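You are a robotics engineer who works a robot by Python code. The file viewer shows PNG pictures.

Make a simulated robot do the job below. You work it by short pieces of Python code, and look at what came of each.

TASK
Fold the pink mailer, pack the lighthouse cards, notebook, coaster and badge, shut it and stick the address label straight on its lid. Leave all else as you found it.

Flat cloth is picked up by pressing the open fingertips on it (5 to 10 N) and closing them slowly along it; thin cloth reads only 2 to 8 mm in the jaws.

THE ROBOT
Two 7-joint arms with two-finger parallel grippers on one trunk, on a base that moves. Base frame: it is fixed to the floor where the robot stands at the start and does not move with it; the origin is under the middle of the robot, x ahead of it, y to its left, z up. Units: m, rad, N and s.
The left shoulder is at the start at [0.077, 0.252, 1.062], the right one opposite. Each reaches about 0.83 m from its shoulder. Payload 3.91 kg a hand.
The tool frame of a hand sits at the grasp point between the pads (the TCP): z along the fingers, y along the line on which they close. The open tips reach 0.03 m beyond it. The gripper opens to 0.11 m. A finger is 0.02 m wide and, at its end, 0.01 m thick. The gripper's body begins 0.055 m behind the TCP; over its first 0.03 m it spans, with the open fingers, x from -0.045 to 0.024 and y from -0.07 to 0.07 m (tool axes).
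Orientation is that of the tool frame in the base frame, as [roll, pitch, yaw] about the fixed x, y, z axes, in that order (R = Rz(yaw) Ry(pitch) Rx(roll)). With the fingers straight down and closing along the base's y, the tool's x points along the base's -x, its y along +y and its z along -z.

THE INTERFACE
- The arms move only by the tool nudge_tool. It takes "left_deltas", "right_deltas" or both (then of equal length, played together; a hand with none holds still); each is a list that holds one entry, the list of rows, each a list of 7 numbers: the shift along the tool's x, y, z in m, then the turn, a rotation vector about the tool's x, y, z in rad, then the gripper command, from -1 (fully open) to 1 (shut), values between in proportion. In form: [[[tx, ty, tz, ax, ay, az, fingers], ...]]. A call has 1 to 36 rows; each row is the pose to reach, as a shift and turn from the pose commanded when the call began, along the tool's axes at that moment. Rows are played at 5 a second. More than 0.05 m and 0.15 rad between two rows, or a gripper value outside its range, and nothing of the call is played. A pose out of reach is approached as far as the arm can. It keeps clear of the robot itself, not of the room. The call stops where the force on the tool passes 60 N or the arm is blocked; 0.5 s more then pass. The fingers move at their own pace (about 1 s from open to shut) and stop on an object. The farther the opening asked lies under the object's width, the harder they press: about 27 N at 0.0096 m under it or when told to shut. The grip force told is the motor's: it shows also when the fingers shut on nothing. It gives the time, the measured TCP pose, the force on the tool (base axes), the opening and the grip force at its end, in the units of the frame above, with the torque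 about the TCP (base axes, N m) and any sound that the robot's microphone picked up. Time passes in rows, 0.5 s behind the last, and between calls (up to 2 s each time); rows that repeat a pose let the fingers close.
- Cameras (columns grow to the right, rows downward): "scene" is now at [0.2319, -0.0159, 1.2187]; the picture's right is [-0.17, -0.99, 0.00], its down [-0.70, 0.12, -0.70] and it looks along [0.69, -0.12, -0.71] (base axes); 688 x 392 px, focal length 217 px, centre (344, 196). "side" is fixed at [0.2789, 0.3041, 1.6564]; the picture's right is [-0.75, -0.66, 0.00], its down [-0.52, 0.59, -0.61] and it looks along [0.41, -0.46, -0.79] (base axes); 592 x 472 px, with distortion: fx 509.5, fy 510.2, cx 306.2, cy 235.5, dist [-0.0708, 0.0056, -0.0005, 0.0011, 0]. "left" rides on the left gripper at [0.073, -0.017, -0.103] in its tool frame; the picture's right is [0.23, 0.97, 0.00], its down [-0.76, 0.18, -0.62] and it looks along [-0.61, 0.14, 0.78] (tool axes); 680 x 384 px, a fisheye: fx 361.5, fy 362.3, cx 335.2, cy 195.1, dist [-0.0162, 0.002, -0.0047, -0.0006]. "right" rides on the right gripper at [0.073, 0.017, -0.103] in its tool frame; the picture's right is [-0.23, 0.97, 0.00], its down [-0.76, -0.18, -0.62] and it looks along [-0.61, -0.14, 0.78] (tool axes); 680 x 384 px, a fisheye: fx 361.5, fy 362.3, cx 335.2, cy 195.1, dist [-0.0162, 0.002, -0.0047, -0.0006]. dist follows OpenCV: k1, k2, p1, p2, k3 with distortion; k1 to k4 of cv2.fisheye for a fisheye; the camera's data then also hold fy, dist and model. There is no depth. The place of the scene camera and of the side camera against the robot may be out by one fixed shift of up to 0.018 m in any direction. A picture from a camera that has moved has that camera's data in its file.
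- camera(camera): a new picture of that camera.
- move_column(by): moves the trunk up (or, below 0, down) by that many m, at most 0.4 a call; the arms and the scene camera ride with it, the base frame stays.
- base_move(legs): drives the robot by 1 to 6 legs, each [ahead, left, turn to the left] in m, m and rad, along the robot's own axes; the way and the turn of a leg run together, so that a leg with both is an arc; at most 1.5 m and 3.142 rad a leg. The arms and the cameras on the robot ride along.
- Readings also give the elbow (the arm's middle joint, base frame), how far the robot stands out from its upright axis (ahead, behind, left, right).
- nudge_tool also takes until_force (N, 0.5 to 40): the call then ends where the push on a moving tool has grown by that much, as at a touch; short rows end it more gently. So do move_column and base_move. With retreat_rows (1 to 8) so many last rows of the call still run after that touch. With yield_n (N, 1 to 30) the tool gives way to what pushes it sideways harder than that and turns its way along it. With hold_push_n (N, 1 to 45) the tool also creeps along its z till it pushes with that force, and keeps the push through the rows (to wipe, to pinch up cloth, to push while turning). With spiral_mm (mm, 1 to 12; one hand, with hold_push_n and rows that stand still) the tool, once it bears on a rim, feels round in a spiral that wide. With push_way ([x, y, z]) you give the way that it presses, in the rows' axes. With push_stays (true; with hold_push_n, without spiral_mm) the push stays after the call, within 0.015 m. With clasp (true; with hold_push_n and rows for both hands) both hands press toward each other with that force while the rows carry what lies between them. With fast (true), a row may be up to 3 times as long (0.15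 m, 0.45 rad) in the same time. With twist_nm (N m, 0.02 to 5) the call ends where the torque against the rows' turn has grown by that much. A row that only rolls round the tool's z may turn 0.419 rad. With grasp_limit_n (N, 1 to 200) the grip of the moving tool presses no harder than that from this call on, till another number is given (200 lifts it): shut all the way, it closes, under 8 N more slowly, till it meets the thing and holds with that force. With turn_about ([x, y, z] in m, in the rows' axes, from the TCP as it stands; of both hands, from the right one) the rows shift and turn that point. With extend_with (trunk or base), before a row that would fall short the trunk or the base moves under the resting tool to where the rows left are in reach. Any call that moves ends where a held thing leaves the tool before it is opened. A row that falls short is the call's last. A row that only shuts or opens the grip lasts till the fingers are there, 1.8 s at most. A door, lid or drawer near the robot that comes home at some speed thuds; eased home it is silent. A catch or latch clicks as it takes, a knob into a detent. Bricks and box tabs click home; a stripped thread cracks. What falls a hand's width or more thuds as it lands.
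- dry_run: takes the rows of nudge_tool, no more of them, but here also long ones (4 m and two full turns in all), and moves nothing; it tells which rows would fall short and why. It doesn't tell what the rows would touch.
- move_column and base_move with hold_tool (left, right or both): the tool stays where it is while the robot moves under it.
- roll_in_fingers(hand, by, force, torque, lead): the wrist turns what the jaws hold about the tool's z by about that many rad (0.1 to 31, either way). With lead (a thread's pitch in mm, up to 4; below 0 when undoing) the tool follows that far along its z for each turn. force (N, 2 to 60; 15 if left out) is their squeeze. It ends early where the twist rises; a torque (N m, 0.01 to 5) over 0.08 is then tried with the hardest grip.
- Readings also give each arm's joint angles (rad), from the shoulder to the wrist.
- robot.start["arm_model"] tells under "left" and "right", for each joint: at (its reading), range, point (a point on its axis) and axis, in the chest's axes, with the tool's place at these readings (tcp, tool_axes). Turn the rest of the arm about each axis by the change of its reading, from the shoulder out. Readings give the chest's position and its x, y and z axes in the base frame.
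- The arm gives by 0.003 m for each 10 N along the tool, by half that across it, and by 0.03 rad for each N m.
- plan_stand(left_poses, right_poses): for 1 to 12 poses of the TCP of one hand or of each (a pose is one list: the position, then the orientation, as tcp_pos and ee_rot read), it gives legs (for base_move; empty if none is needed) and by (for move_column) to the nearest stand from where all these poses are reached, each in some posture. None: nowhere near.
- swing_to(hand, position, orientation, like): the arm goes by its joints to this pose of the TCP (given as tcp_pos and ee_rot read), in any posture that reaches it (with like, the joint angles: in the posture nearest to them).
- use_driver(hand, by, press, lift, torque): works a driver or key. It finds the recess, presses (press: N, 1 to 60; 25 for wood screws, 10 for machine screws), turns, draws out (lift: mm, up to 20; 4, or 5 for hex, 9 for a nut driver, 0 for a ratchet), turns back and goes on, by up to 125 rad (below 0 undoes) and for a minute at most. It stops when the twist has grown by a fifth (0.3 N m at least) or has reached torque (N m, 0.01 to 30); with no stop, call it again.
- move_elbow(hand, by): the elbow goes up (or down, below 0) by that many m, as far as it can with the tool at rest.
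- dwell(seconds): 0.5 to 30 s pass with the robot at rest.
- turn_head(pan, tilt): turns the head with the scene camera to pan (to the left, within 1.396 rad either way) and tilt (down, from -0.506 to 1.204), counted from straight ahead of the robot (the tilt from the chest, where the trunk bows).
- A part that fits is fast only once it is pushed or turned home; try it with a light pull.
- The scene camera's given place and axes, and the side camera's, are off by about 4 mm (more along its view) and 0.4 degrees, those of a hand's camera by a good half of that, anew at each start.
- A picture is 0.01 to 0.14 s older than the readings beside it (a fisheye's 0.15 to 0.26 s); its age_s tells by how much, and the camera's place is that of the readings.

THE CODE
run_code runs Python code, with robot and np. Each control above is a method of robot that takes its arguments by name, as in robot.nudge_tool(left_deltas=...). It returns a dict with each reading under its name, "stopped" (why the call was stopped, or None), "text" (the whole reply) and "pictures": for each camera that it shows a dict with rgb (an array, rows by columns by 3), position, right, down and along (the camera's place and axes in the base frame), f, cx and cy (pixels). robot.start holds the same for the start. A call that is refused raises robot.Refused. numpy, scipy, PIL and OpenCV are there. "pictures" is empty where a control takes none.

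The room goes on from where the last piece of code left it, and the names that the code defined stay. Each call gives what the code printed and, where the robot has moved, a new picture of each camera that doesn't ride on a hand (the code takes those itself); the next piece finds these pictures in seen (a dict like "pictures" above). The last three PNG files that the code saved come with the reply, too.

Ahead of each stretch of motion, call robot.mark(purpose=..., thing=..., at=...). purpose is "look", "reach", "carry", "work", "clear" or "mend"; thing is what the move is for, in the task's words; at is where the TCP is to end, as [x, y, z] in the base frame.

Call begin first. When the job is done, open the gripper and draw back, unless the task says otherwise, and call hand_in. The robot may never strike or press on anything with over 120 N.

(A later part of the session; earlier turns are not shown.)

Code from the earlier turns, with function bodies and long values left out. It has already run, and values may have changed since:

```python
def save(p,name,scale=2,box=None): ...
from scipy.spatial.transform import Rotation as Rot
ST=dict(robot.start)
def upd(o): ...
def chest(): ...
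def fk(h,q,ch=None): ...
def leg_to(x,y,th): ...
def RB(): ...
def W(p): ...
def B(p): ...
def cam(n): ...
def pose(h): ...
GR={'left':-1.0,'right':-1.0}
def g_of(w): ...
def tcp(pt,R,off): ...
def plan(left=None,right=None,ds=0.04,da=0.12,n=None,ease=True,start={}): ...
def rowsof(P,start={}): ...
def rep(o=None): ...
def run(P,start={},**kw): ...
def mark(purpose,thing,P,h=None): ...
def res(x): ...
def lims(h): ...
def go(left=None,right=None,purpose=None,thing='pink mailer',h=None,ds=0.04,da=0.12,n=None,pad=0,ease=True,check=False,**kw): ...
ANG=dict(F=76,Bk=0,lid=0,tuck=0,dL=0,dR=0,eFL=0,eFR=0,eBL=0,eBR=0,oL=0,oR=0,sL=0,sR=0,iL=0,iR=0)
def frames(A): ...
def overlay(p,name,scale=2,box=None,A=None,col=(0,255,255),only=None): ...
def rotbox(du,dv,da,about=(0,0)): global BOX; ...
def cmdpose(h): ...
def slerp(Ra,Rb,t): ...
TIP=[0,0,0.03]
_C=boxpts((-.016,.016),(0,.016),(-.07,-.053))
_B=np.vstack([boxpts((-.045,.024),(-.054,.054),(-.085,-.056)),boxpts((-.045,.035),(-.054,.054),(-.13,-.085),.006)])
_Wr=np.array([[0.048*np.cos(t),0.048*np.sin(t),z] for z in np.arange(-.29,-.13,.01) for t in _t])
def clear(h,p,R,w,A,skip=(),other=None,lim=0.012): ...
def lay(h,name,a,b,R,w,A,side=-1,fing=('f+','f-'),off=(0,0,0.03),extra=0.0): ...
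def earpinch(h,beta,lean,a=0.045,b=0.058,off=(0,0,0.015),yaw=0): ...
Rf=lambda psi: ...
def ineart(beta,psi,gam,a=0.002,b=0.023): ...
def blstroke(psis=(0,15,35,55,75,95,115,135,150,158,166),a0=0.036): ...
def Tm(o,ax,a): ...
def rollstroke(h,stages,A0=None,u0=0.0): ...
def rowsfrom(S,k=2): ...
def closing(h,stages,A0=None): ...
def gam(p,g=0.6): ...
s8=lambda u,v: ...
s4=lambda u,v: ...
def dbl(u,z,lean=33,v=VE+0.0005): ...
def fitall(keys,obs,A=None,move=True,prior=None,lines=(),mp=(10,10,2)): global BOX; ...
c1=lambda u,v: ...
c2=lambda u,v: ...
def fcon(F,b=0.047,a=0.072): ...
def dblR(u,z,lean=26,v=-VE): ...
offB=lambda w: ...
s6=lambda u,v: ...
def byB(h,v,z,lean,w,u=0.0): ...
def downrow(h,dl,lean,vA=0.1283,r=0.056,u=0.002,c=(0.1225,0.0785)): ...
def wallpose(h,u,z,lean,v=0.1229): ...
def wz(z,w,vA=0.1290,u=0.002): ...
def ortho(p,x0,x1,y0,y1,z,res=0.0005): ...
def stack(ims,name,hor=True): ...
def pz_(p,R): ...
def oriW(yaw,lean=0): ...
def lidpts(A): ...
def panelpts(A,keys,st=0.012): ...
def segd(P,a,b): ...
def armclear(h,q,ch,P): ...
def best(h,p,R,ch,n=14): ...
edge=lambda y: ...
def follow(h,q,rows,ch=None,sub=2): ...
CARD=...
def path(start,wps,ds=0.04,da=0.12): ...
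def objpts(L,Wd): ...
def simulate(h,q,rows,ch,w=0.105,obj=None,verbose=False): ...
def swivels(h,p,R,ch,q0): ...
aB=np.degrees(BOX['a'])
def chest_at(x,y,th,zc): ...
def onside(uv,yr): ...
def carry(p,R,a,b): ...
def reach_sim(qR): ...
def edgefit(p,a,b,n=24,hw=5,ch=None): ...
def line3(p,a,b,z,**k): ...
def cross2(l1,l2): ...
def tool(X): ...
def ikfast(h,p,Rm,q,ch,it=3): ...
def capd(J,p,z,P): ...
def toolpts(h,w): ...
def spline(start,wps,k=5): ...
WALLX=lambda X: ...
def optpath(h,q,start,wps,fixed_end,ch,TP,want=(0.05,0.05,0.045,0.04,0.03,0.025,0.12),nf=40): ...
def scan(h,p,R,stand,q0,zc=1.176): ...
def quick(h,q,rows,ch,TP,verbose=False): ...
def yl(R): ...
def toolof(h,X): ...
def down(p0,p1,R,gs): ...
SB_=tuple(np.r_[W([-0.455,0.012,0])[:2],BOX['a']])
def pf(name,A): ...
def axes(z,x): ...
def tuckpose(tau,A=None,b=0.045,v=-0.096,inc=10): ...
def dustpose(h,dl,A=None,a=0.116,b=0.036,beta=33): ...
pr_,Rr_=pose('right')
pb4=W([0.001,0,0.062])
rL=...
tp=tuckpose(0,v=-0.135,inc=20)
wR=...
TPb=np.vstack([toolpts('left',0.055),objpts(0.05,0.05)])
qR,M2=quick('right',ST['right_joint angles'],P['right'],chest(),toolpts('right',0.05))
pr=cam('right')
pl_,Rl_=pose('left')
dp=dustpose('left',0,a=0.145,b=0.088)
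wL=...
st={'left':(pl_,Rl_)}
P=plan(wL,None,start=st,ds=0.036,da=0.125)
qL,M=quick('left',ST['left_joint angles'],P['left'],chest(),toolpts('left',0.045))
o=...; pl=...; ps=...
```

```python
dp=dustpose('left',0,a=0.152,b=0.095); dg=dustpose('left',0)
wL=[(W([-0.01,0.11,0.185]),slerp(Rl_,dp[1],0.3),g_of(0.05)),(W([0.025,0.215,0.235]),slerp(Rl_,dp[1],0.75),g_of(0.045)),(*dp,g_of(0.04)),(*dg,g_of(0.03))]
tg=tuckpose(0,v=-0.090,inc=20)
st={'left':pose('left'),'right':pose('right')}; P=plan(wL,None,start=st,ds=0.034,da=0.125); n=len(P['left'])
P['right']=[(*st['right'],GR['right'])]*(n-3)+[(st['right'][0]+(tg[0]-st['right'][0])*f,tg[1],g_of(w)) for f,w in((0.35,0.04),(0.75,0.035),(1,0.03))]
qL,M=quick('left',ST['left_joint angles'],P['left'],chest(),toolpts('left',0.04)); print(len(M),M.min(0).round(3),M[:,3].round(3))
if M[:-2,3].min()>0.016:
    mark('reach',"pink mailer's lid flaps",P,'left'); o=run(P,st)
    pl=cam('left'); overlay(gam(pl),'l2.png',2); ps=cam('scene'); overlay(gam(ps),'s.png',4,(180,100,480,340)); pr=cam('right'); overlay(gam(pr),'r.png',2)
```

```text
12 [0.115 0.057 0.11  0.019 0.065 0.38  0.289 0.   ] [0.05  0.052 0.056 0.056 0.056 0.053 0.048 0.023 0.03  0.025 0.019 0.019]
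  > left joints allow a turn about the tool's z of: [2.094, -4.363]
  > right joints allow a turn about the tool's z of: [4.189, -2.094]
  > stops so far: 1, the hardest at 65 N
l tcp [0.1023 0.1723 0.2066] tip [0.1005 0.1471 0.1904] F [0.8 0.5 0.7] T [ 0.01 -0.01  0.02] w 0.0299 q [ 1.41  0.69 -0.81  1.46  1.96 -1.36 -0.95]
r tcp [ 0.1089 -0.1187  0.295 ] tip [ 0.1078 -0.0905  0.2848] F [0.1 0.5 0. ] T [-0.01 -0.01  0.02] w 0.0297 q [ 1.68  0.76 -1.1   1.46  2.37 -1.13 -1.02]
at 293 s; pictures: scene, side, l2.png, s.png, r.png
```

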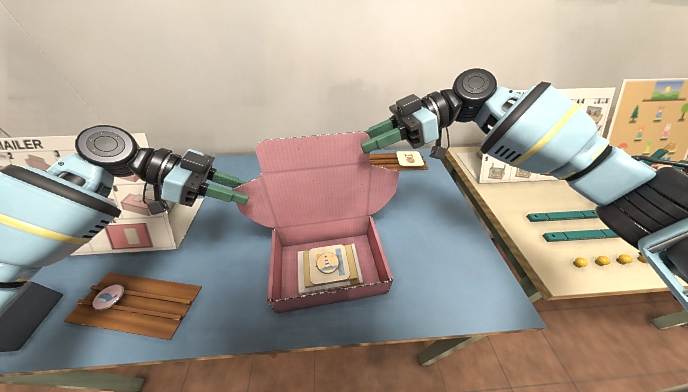

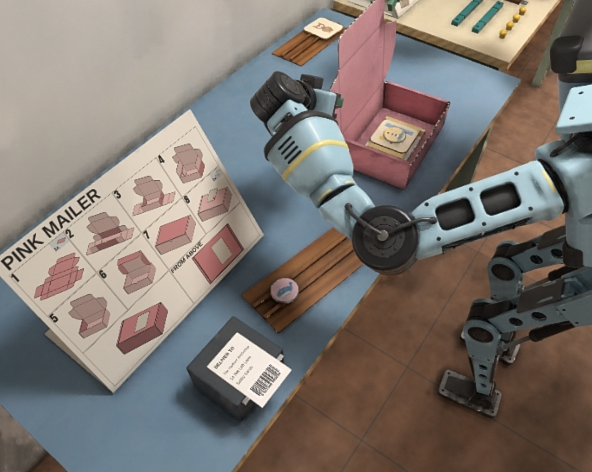

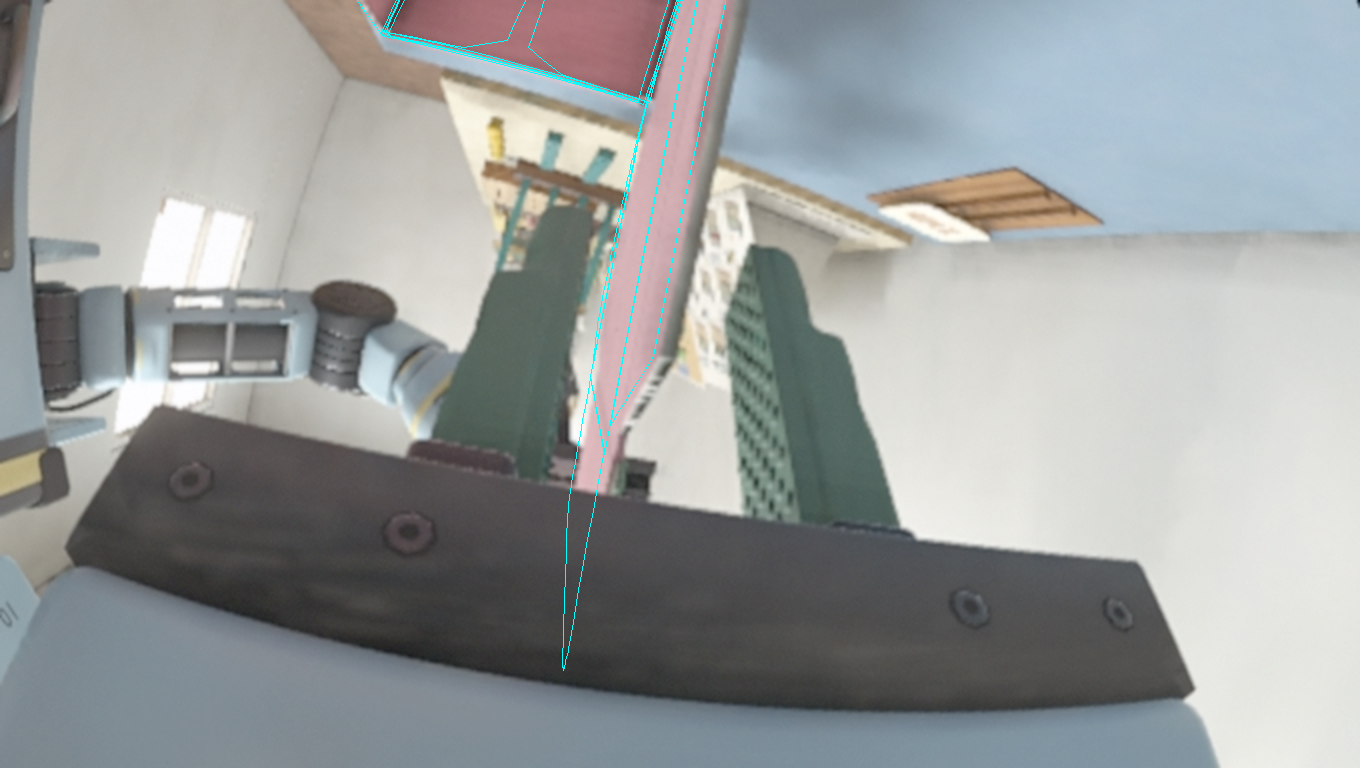

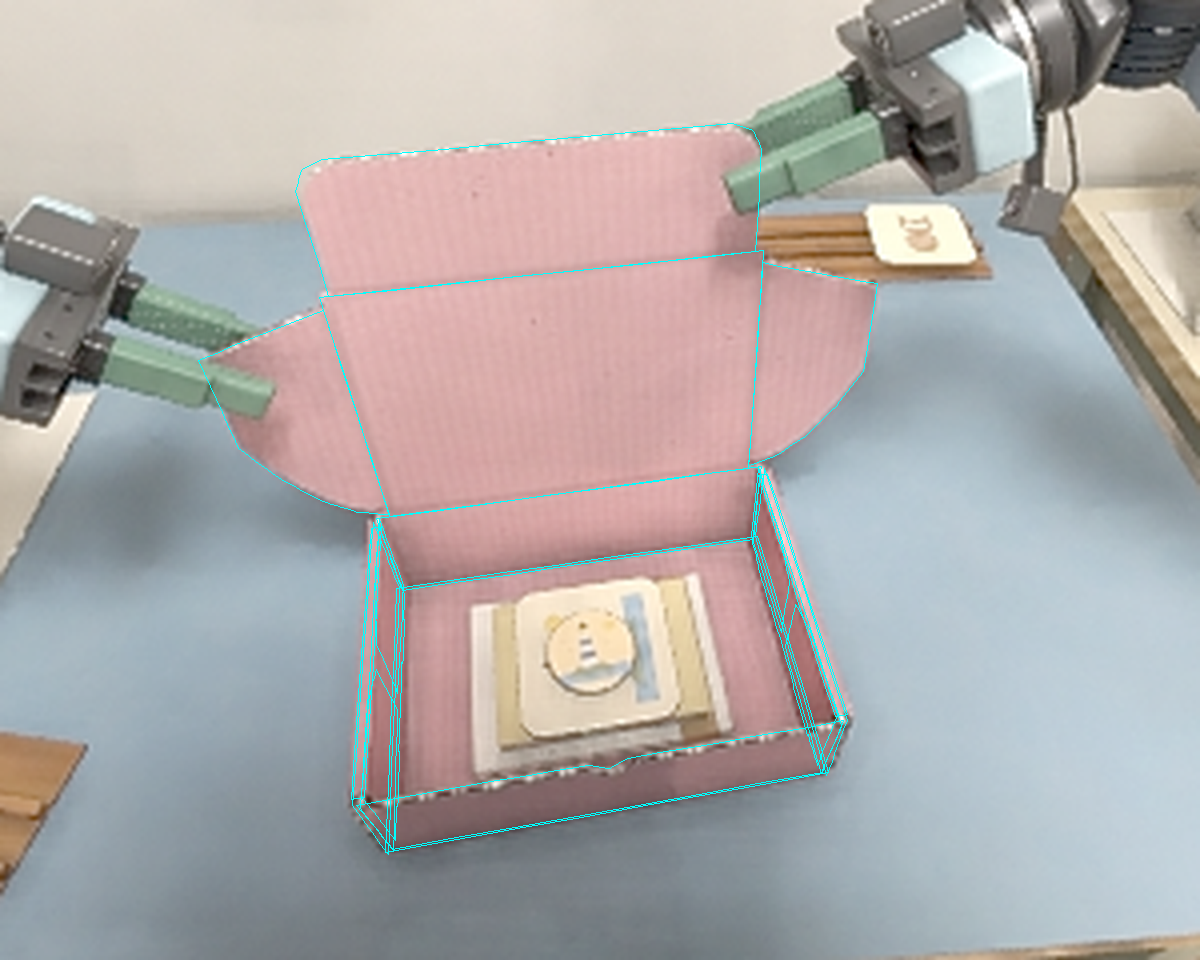

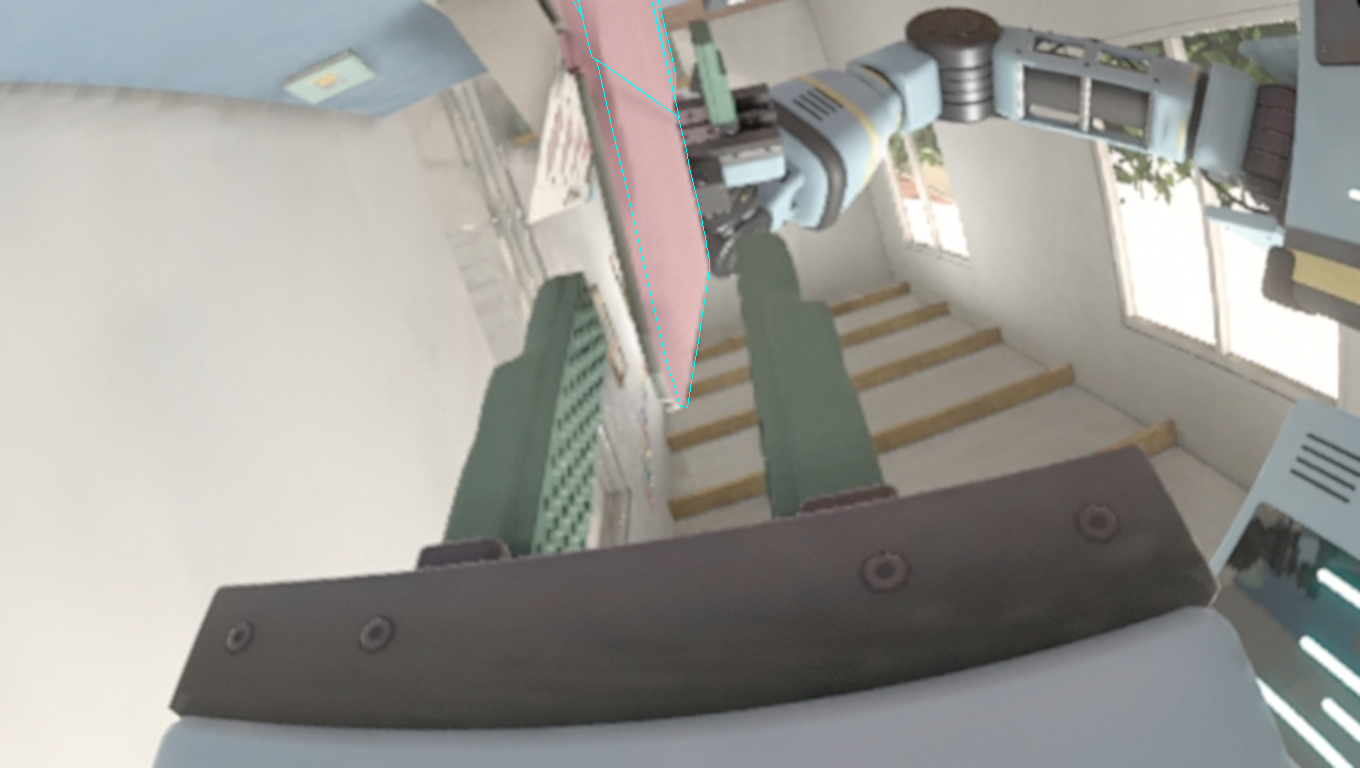

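```python
st={'left':pose('left'),'right':pose('right')}
TK=lambda t:tuckpose(t,v=-0.090,inc=20)
taus=np.r_[0,4,np.linspace(11,112,14),117]
P={'right':[(*TK(t),1.0) for t in taus],'left':[(st['left'][0]+RB().apply([0.0005,0,0]),st['left'][1],1.0)]*len(taus)}
d=robot.dry_run(**rowsof(P,st))['text']; print(d)
if 'every row' in d:
    mark('work',"pink mailer's tuck flap",P,'right'); o=run(P,st)
    A=dict(ANG,tuck=117); ps=cam('scene'); overlay(gam(ps),'s.png',4,(180,100,480,340),A); pd=cam('side'); overlay(gam(pd),'d.png',5,(270,0,500,200),A); print(ST['right_elbow'])
```

```text
every row is in reach
  > left joints allow a turn about the tool's z of: [2.094, -4.363]
  > right joints allow a turn about the tool's z of: [6.283, 0.0]
  > stops so far: 1, the hardest at 65 N
l tcp [0.103  0.1736 0.2061] tip [0.1014 0.1484 0.1899] F [0.6 0.6 0.4] T [ 0.03 -0.2   0.01] w 0.0024 q [ 1.41  0.69 -0.81  1.46  1.96 -1.36 -0.95]
r tcp [ 0.0546 -0.1168  0.2186] tip [ 0.0642 -0.0886  0.2222] F [1.  0.5 3.1] T [0.05 0.04 0.12] w 0.0019 q [ 0.7   0.45 -0.2   1.87  1.91 -0.92 -3.01]
[0.5489, -0.9667, 0.8878]
at 297 s; pictures: scene, side, s.png, d.png
```

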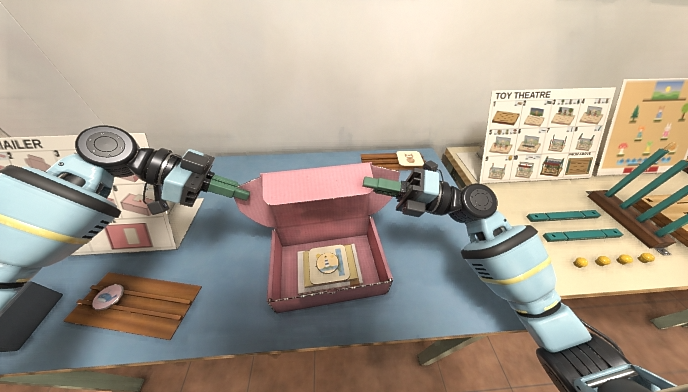

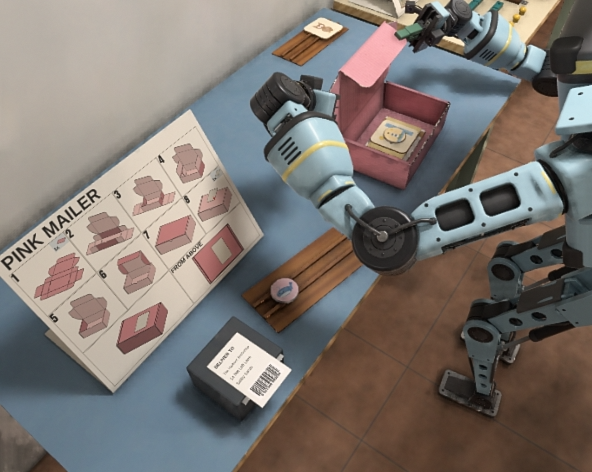

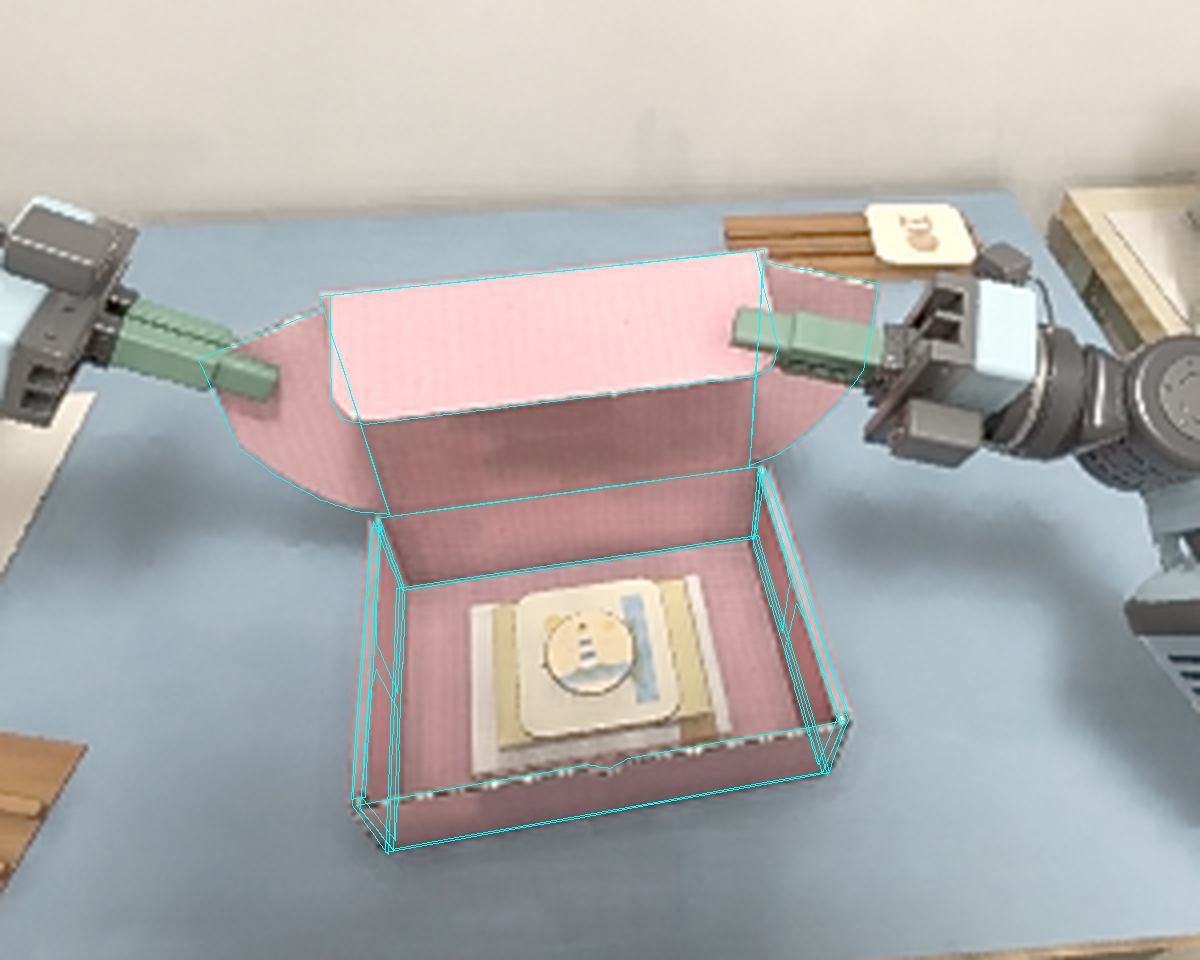

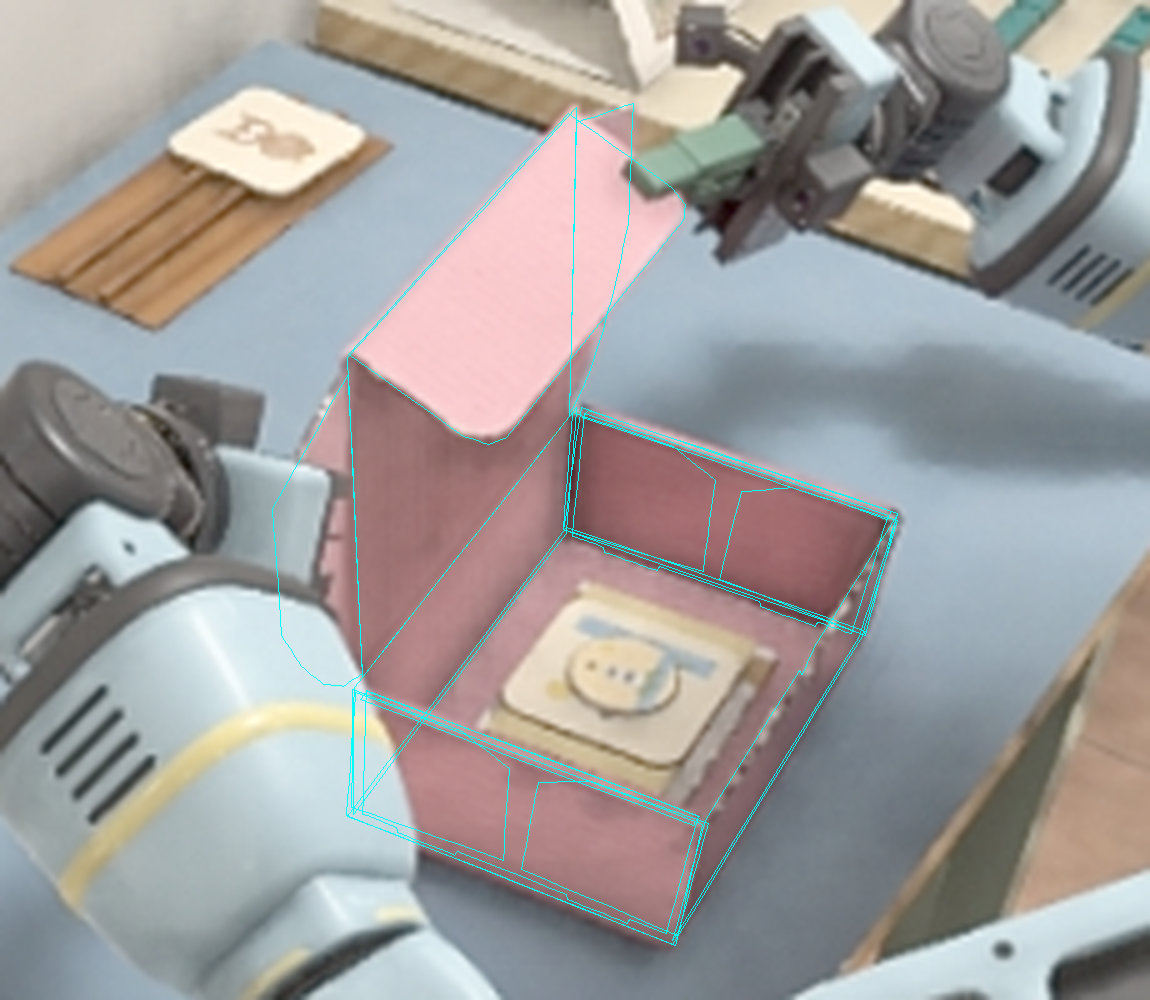

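```python
st={'right':cmdpose('right')}
rowsb=[(*TK(t),1.0) for t in np.linspace(109,54,8)]+[(*TK(50),g_of(0.025))]
dpr=dustpose('right',0,a=0.156,b=0.092); dgr=dustpose('right',0)
GRs=GR['right']; GR['right']=g_of(0.025)
rest_=plan(None,[(*tuckpose(46,v=-0.135,inc=22),g_of(0.035)),(tcp(W([0.092,-0.19,0.258]),slerp(TK(45)[1],dpr[1],0.65),TIP),slerp(TK(45)[1],dpr[1],0.65),g_of(0.04)),(*dpr,g_of(0.04)),(*dgr,g_of(0.028))],start={'right':TK(50)},ds=0.03,da=0.125)['right']; GR['right']=GRs
F_=follow('right',ST['right_joint angles'],rowsb+rest_,None,1); print(len(F_),[round(fk('right',q)[2][3][2],2) for q,_,_ in F_],F_[-1][0].round(2))
A=dict(ANG,tuck=48); print([clear('right',p_,R_,0.03,A,lim=0.012) for p_,R_,_ in rest_])
print(robot.dry_run(**rowsof({'right':rowsb+rest_},st))['text'])
```

```text
20 [np.float64(0.9), np.float64(0.91), np.float64(0.92), np.float64(0.93), np.float64(0.94), np.float64(0.96), np.float64(0.97), np.float64(0.98), np.float64(0.98), np.float64(0.99), np.float64(1.0), np.float64(1.01), np.float64(1.02), np.float64(1.03), np.float64(1.04), np.float64(1.05), np.float64(1.05), np.float64(1.05), np.float64(1.04), np.float64(1.03)] [ 1.35  0.69 -0.68  1.44  1.92 -1.46 -0.97]
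[{}, {}, {}, {}, {}, {}, {}, {}, {}, {}, {}]
every row is in reach
at 297 s; pictures: scene, side
```

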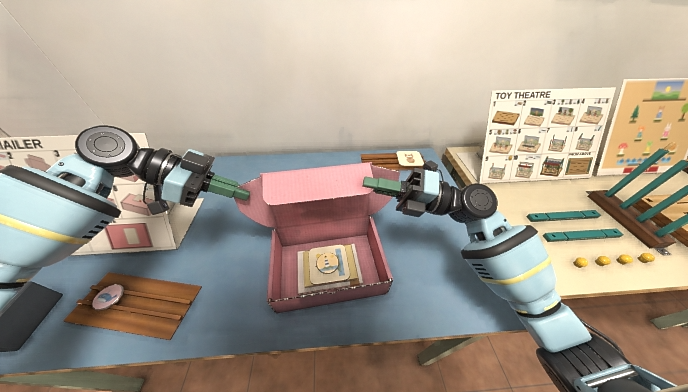

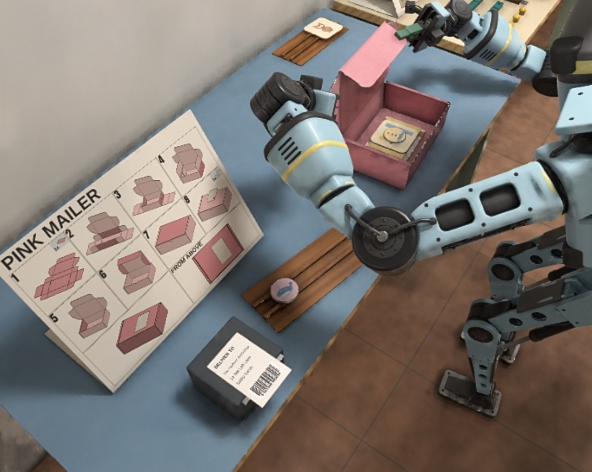

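```python
P={'right':rowsb}; mark('clear',"pink mailer's tuck flap",P,'right'); o=run(P,st)
P={'right':rest_}; mark('reach',"pink mailer's right dust flap",P,'right'); o=run(P,{'right':pose('right')})
A=dict(ANG,tuck=50); ps=cam('scene'); overlay(gam(ps),'s.png',4,(180,100,480,340),A); pd=cam('side'); overlay(gam(pd),'d.png',5,(270,0,500,200),A); pr=cam('right'); overlay(gam(pr),'r.png',1.5,None,A)
```

```text
> right joints allow a turn about the tool's z of: [5.061, -1.571]
  > stops so far: 1, the hardest at 65 N
l tcp [0.103  0.1731 0.2059] tip [0.1012 0.1478 0.1898] F [-0.3  0.4  0.1] T [-0.02 -0.11  0.01] w 0.0023 q [ 1.41  0.69 -0.81  1.46  1.96 -1.36 -0.95]
r tcp [ 0.0666 -0.118   0.2789] tip [ 0.0738 -0.0898  0.2714] F [ 0.6 -0.6  0.4] T [0.   0.02 0.03] w 0.025 q [ 1.11  0.71 -0.47  1.89  1.8  -1.01 -1.46]
  > right joints allow a turn about the tool's z of: [4.189, -1.92]
  > stops so far: 1, the hardest at 65 N
l tcp [0.1029 0.1732 0.2061] tip [0.1012 0.148  0.19  ] F [ 0.6  0.3 -0.5] T [ 0.   -0.04  0.03] w 0.0023 q [ 1.41  0.69 -0.81  1.45  1.96 -1.36 -0.95]
r tcp [ 0.1023 -0.174   0.2036] tip [ 0.1005 -0.1487  0.1875] F [ 0.7 -0.4  0. ] T [-0.03 -0.01  0.01] w 0.0284 q [ 1.35  0.69 -0.68  1.43  1.93 -1.46 -0.99]
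at 302 s; pictures: scene, side, s.png, d.png, r.png
```

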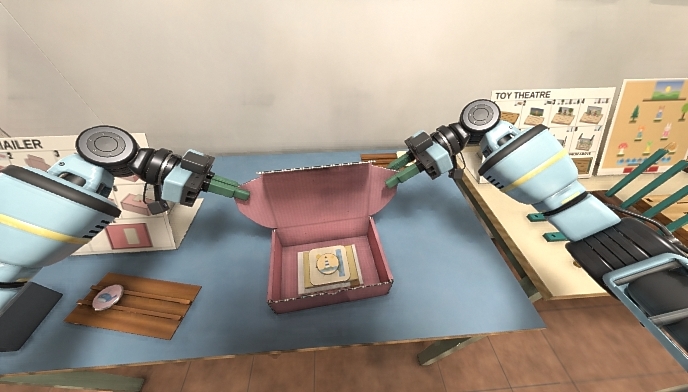

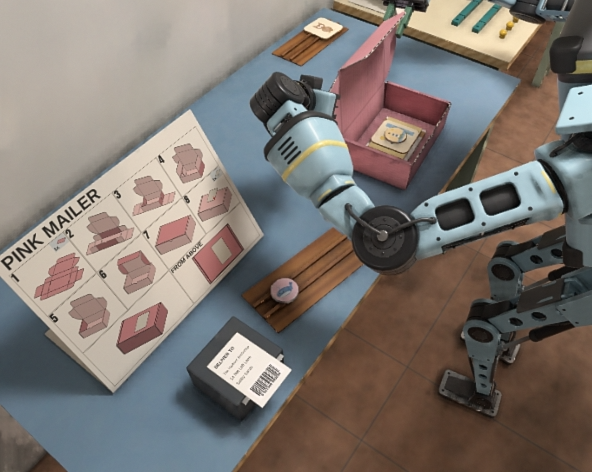

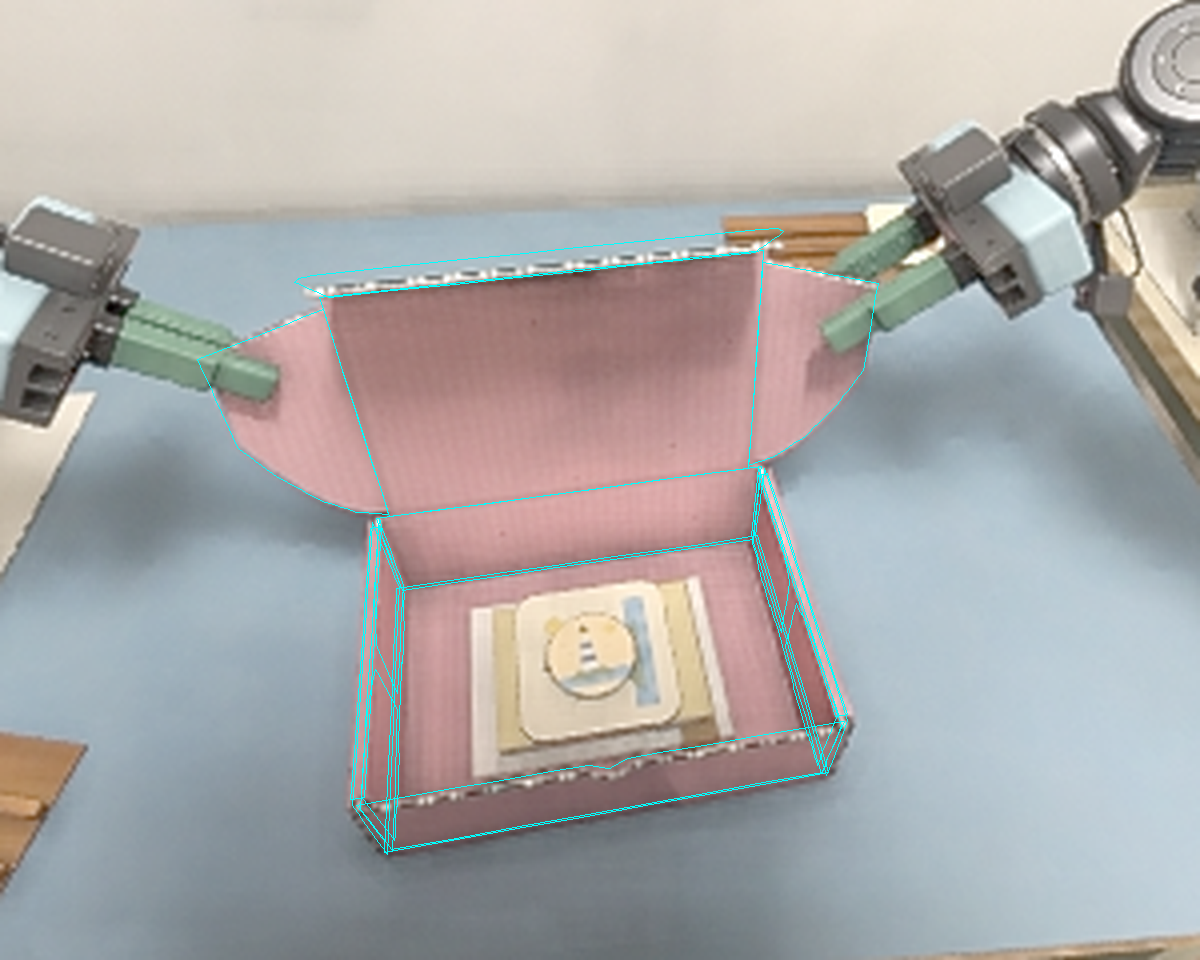

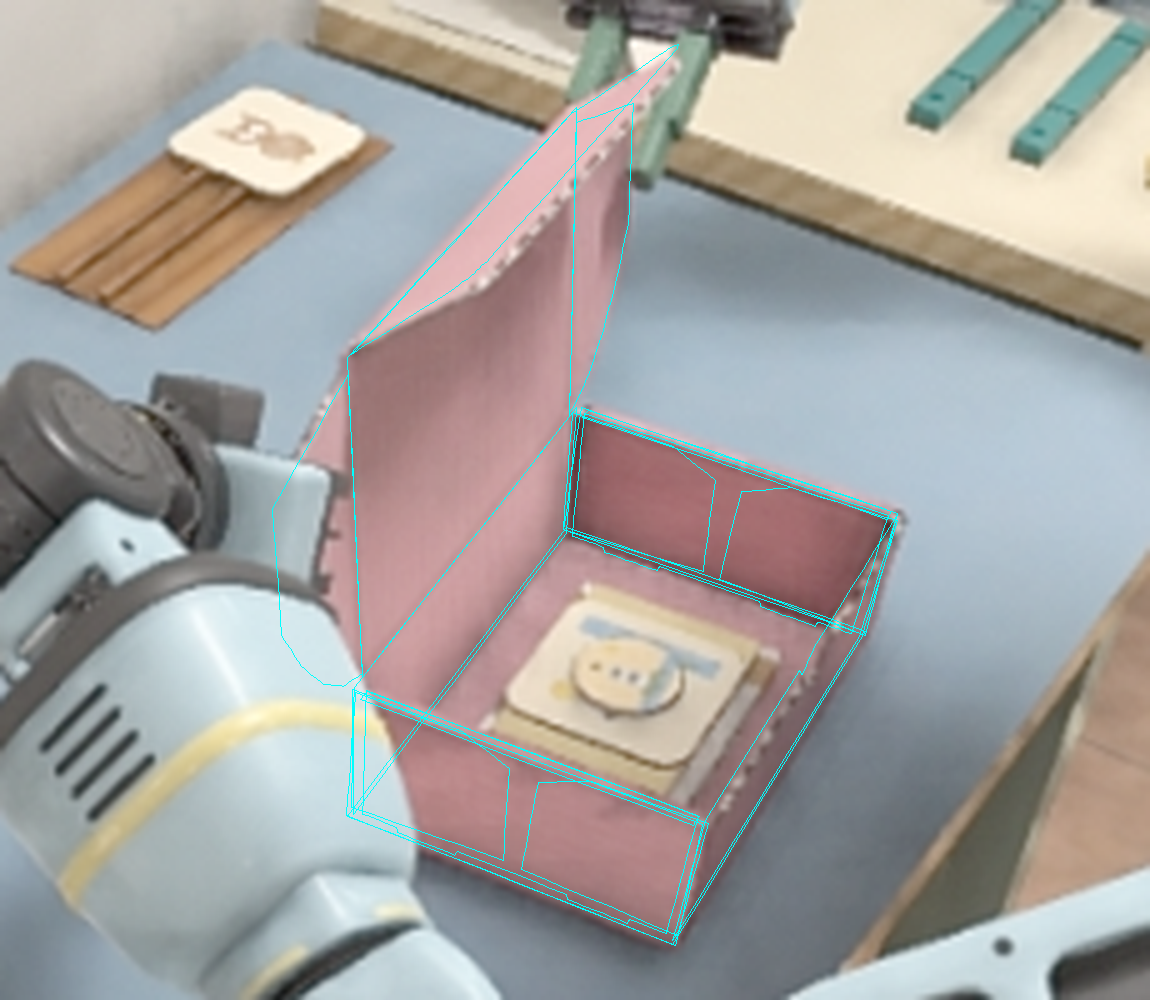

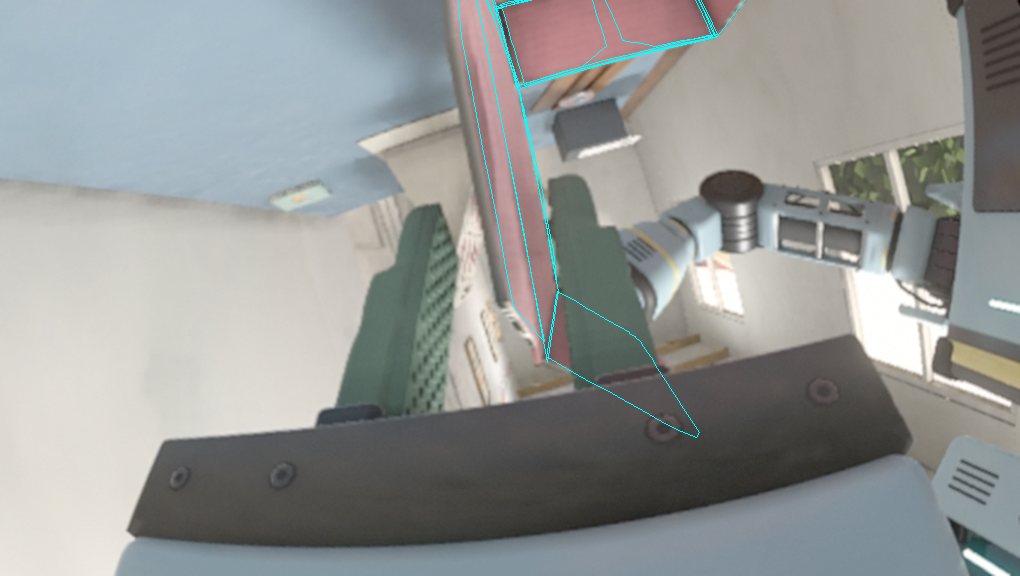

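```python
rotbox(-0.002,0,0); ANG.update(tuck=55,lid=-4)
def dustR(h,psi,beta=33): return dustpose(h,psi,ANG0,beta=beta)[1]
ANG0=dict(ANG)
def dustpush(h,dl,psi,w,phi,a=0.118,b=0.036,beta=33):
    s=1 if h=='left' else -1; n='dL' if s>0 else 'dR'; A=dict(ANG0,lid=180-phi-ANG0['Bk'],dL=dl,dR=dl); R=dustR(h,psi,beta)
    sy=np.sign(RB().inv().apply(dustR(h,0).apply([0,1,0]))[0])   # finger that stands behind the flap
    p=lay(h,n,a,s*b,R,w,A,fing=('f+' if sy>0 else 'f-',),off=(0,sy*w/2,0.03))
    return p,R,w,A,('f+' if sy>0 else 'f-')
phi0=180-ANG0['Bk']-ANG0['lid']; print(phi0)
STA=[(70,63,0.012),(75,57,0.022),(81,50,0.032),(87,43,0.041),(93,36,0.047),(98,29,0.050)]
for h in('left','right'):
    print(h,'pinch',B(dustpose(h,65,ANG0)[0]).round(4))
    for dl,psi,w,phi in [(65,65,0.003,phi0)]+[(*s_,phi0) for s_ in STA]+[(98,26,0.05,f) for f in (80,65,50,38,28,24)]:
        p_,R_,w_,A,fg=dustpush(h,dl,psi,w,phi); print(dl,psi,phi,fg,B(p_).round(4),clear(h,p_,R_,w,A,lim=0.012))
```

```text
97
left pinch [0.0487 0.1403 0.2139]
65 65 97 f+ [0.0488 0.1402 0.2158] {'f+/dL': 0, 'f-/dL': 0}
70 63 97 f+ [0.0461 0.1348 0.2162] {'f+/dL': 0, 'f-/dL': 5}
75 57 97 f+ [0.0433 0.1312 0.2165] {'f+/dL': 1, 'f-/dL': 8}
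81 50 97 f+ [0.0399 0.1282 0.2169] {'f+/dL': 1, 'f-/dL': 11}
87 43 97 f+ [0.0366 0.1259 0.2173] {'f+/dL': 1}
93 36 97 f+ [0.0344 0.1251 0.2176] {'f+/dL': 1}
98 29 97 f+ [0.0338 0.1257 0.2177] {'f+/dL': 2}
98 26 80 f+ [-0.0003  0.1279  0.2059] {'f+/dL': 2}
98 26 65 f+ [-0.0268  0.1282  0.1875] {'f+/dL': 1}
98 26 50 f+ [-0.0477  0.1284  0.1629] {'f+/dL': 1}
98 26 38 f+ [-0.0593  0.1284  0.1398] {'f+/dL': 1, 'f-/tuck': 4}
98 26 28 f+ [-0.0651  0.1285  0.1191] {'f+/dL': 1, 'f-/tuck': 0}
98 26 24 f+ [-0.0664  0.1285  0.1105] {'f+/eFL': 11, 'f+/dL': 1, 'f+/oL': 7, 'f+/sL': 6, 'f+/iL': 9, 'f-/tuck': 0}
right pinch [ 0.0487 -0.1403  0.2139]
65 65 97 f- [ 0.0488 -0.1402  0.2158] {'f+/dR': 0, 'f-/dR': 0}
70 63 97 f- [ 0.0461 -0.1348  0.2162] {'f+/dR': 5, 'f-/dR': 0}
75 57 97 f- [ 0.0433 -0.1312  0.2165] {'f+/dR': 8, 'f-/dR': 1}
81 50 97 f- [ 0.0399 -0.1282  0.2169] {'f+/dR': 11, 'f-/dR': 1}
87 43 97 f- [ 0.0366 -0.1259  0.2173] {'f-/dR': 1}
93 36 97 f- [ 0.0344 -0.1251  0.2176] {'f-/dR': 1}
98 29 97 f- [ 0.0338 -0.1257  0.2177] {'f-/dR': 2}
98 26 80 f- [-0.0003 -0.1279  0.2059] {'f-/dR': 2}
98 26 65 f- [-0.0268 -0.1282  0.1875] {'f-/dR': 1}
98 26 50 f- [-0.0477 -0.1284  0.1629] {'f-/dR': 1}
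98 26 38 f- [-0.0593 -0.1284  0.1398] {'f+/tuck': 4, 'f-/dR': 1}
98 26 28 f- [-0.0651 -0.1285  0.1191] {'f+/tuck': 0, 'f-/dR': 1}
98 26 24 f- [-0.0664 -0.1285  0.1105] {'f+/tuck': 0, 'f-/eFR': 11, 'f-/dR': 1, 'f-/oR': 7, 'f-/sR': 6, 'f-/iR': 9}
at 302 s; pictures: none, as the robot has not moved
```

```python
LOW=[(98,25,0.05,90),(98,21,0.05,81),(98,17,0.05,72),(98,14,0.049,63),(98,11,0.048,54),(98,9,0.047,45),(98,8,0.046,37),(98,8,0.046,31),(98,8,0.046,27)]
for dl,psi,w,phi in LOW[4:]:
    p_,R_,w_,A,fg=dustpush('left',dl,psi,w,phi); print(dl,psi,phi,B(p_).round(4),clear('left',p_,R_,w,A,lim=0.014))
st={k:cmdpose(k) for k in('left','right')}; P={}
for h in('left','right'):
    P[h]=[(*dustpose(h,d,ANG0),1.0) for d in np.r_[0,4,np.linspace(11,65,8)]]+[(lambda r:(r[0],r[1],g_of(r[2])))(dustpush(h,*s_,phi0)) for s_ in STA]
    rows=P[h]+[dustpush(h,*s_)[:2] for s_ in LOW]
    F_=follow(h,ST[h+'_joint angles'],rows,None,1); print(h,max(e for _,e,_ in F_),[round(fk(h,q)[2][3][2],2) for q,_,_ in F_][::3],min(np.minimum(q-lims(h)[:,0],lims(h)[:,1]-q).min() for q,_,_ in F_),min(armclear(h,q,chest(),CARD) for q,_,_ in F_))
d=robot.dry_run(**rowsof(P,st))['text']; print(d)
```

```text
98 11 54 [-0.0377  0.1371  0.1693] {'f+/dL': 2}
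98 9 45 [-0.0468  0.1383  0.1527] {'f+/dL': 2}
98 8 37 [-0.0529  0.1389  0.1368] {'f+/dL': 2}
98 8 31 [-0.0566  0.1389  0.1245] {'f+/dL': 2}
98 8 27 [-0.0584  0.139   0.116 ] {'f+/dL': 2, 'f+/oL': 13, 'f+/sL': 12, 'f+/iL': 14, 'f-/tuck': 13}
left 7.497085632824509e-06 [np.float64(1.04), np.float64(1.04), np.float64(1.04), np.float64(1.01), np.float64(1.02), np.float64(1.03), np.float64(1.02), np.float64(1.01), np.float64(1.0)] 0.22022045486626807 0.1137210093305197
right 6.775330045079243e-06 [np.float64(1.03), np.float64(1.03), np.float64(1.02), np.float64(1.0), np.float64(1.0), np.float64(1.01), np.float64(1.01), np.float64(1.0), np.float64(0.99)] 0.20685606828305803 0.5808302598381603
every row is in reach
at 302 s; pictures: scene, side
```

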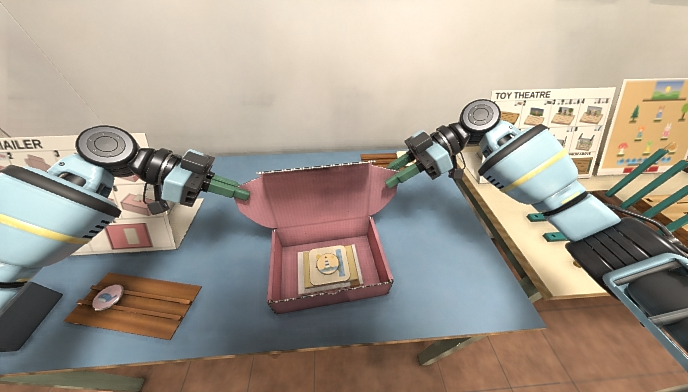

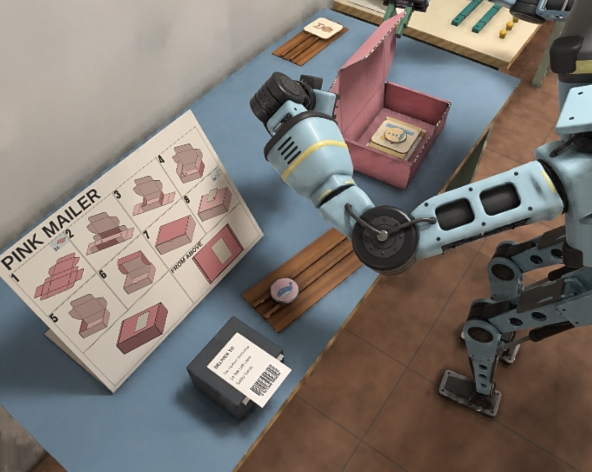

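```python
def about(h,p,R,dl):
    n='dL' if h=='left' else 'dR'; T0=frames(ANG0)[n]; T1=frames(dict(ANG0,**{n:dl}))[n]; D=T1@np.linalg.inv(T0)
    return W((D@np.r_[B(p),1])[:3]),RB()*Rot.from_matrix(D[:3,:3])*RB().inv()*R
P={}; DP=lambda h,*s_:(lambda r:(r[0],r[1],g_of(r[2])))(dustpush(h,*s_,a=0.116,b=0.034))
for h in('left','right'):
    P[h]=[(*about(h,*st[h],d),1.0) for d in np.r_[0,4,np.linspace(11,65,8)]]+[DP(h,*s_,phi0) for s_ in STA]
    print(B(P[h][9][0]).round(4),B(P[h][10][0]).round(4))
mark('work',"pink mailer's dust flaps",P,'right'); o=run(P,st)
A=dict(ANG,dL=95,dR=95); ps=cam('scene'); overlay(gam(ps),'s.png',4,(180,100,480,340),A); pd=cam('side'); overlay(gam(pd),'d.png',5,(270,0,500,200),A); pr=cam('right'); overlay(gam(pr),'r.png',1.5,None,A)
```

```text
[0.0513 0.1405 0.2127] [0.0477 0.1341 0.214 ]
[ 0.0502 -0.1406  0.2102] [ 0.0477 -0.1341  0.214 ]
  > left joints allow a turn about the tool's z of: [2.967, -2.967]
  > right joints allow a turn about the tool's z of: [3.142, -2.967]
  > stops so far: 1, the hardest at 65 N
l tcp [0.037  0.1296 0.2148] tip [0.0473 0.1078 0.197 ] F [-0.2  3.2 -1.1] T [0.05 0.05 0.11] w 0.05 q [ 1.37  0.9  -0.94  2.11  1.38 -0.93  0.04]
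r tcp [ 0.0351 -0.1291  0.2181] tip [ 0.0454 -0.1073  0.2003] F [-0.6 -4.  -0.7] T [-0.05 -0.02 -0.15] w 0.0509 q [ 1.24  0.92 -0.76  2.12  1.43 -1.01 -0.05]
at 306 s; pictures: scene, side, s.png, d.png, r.png
```

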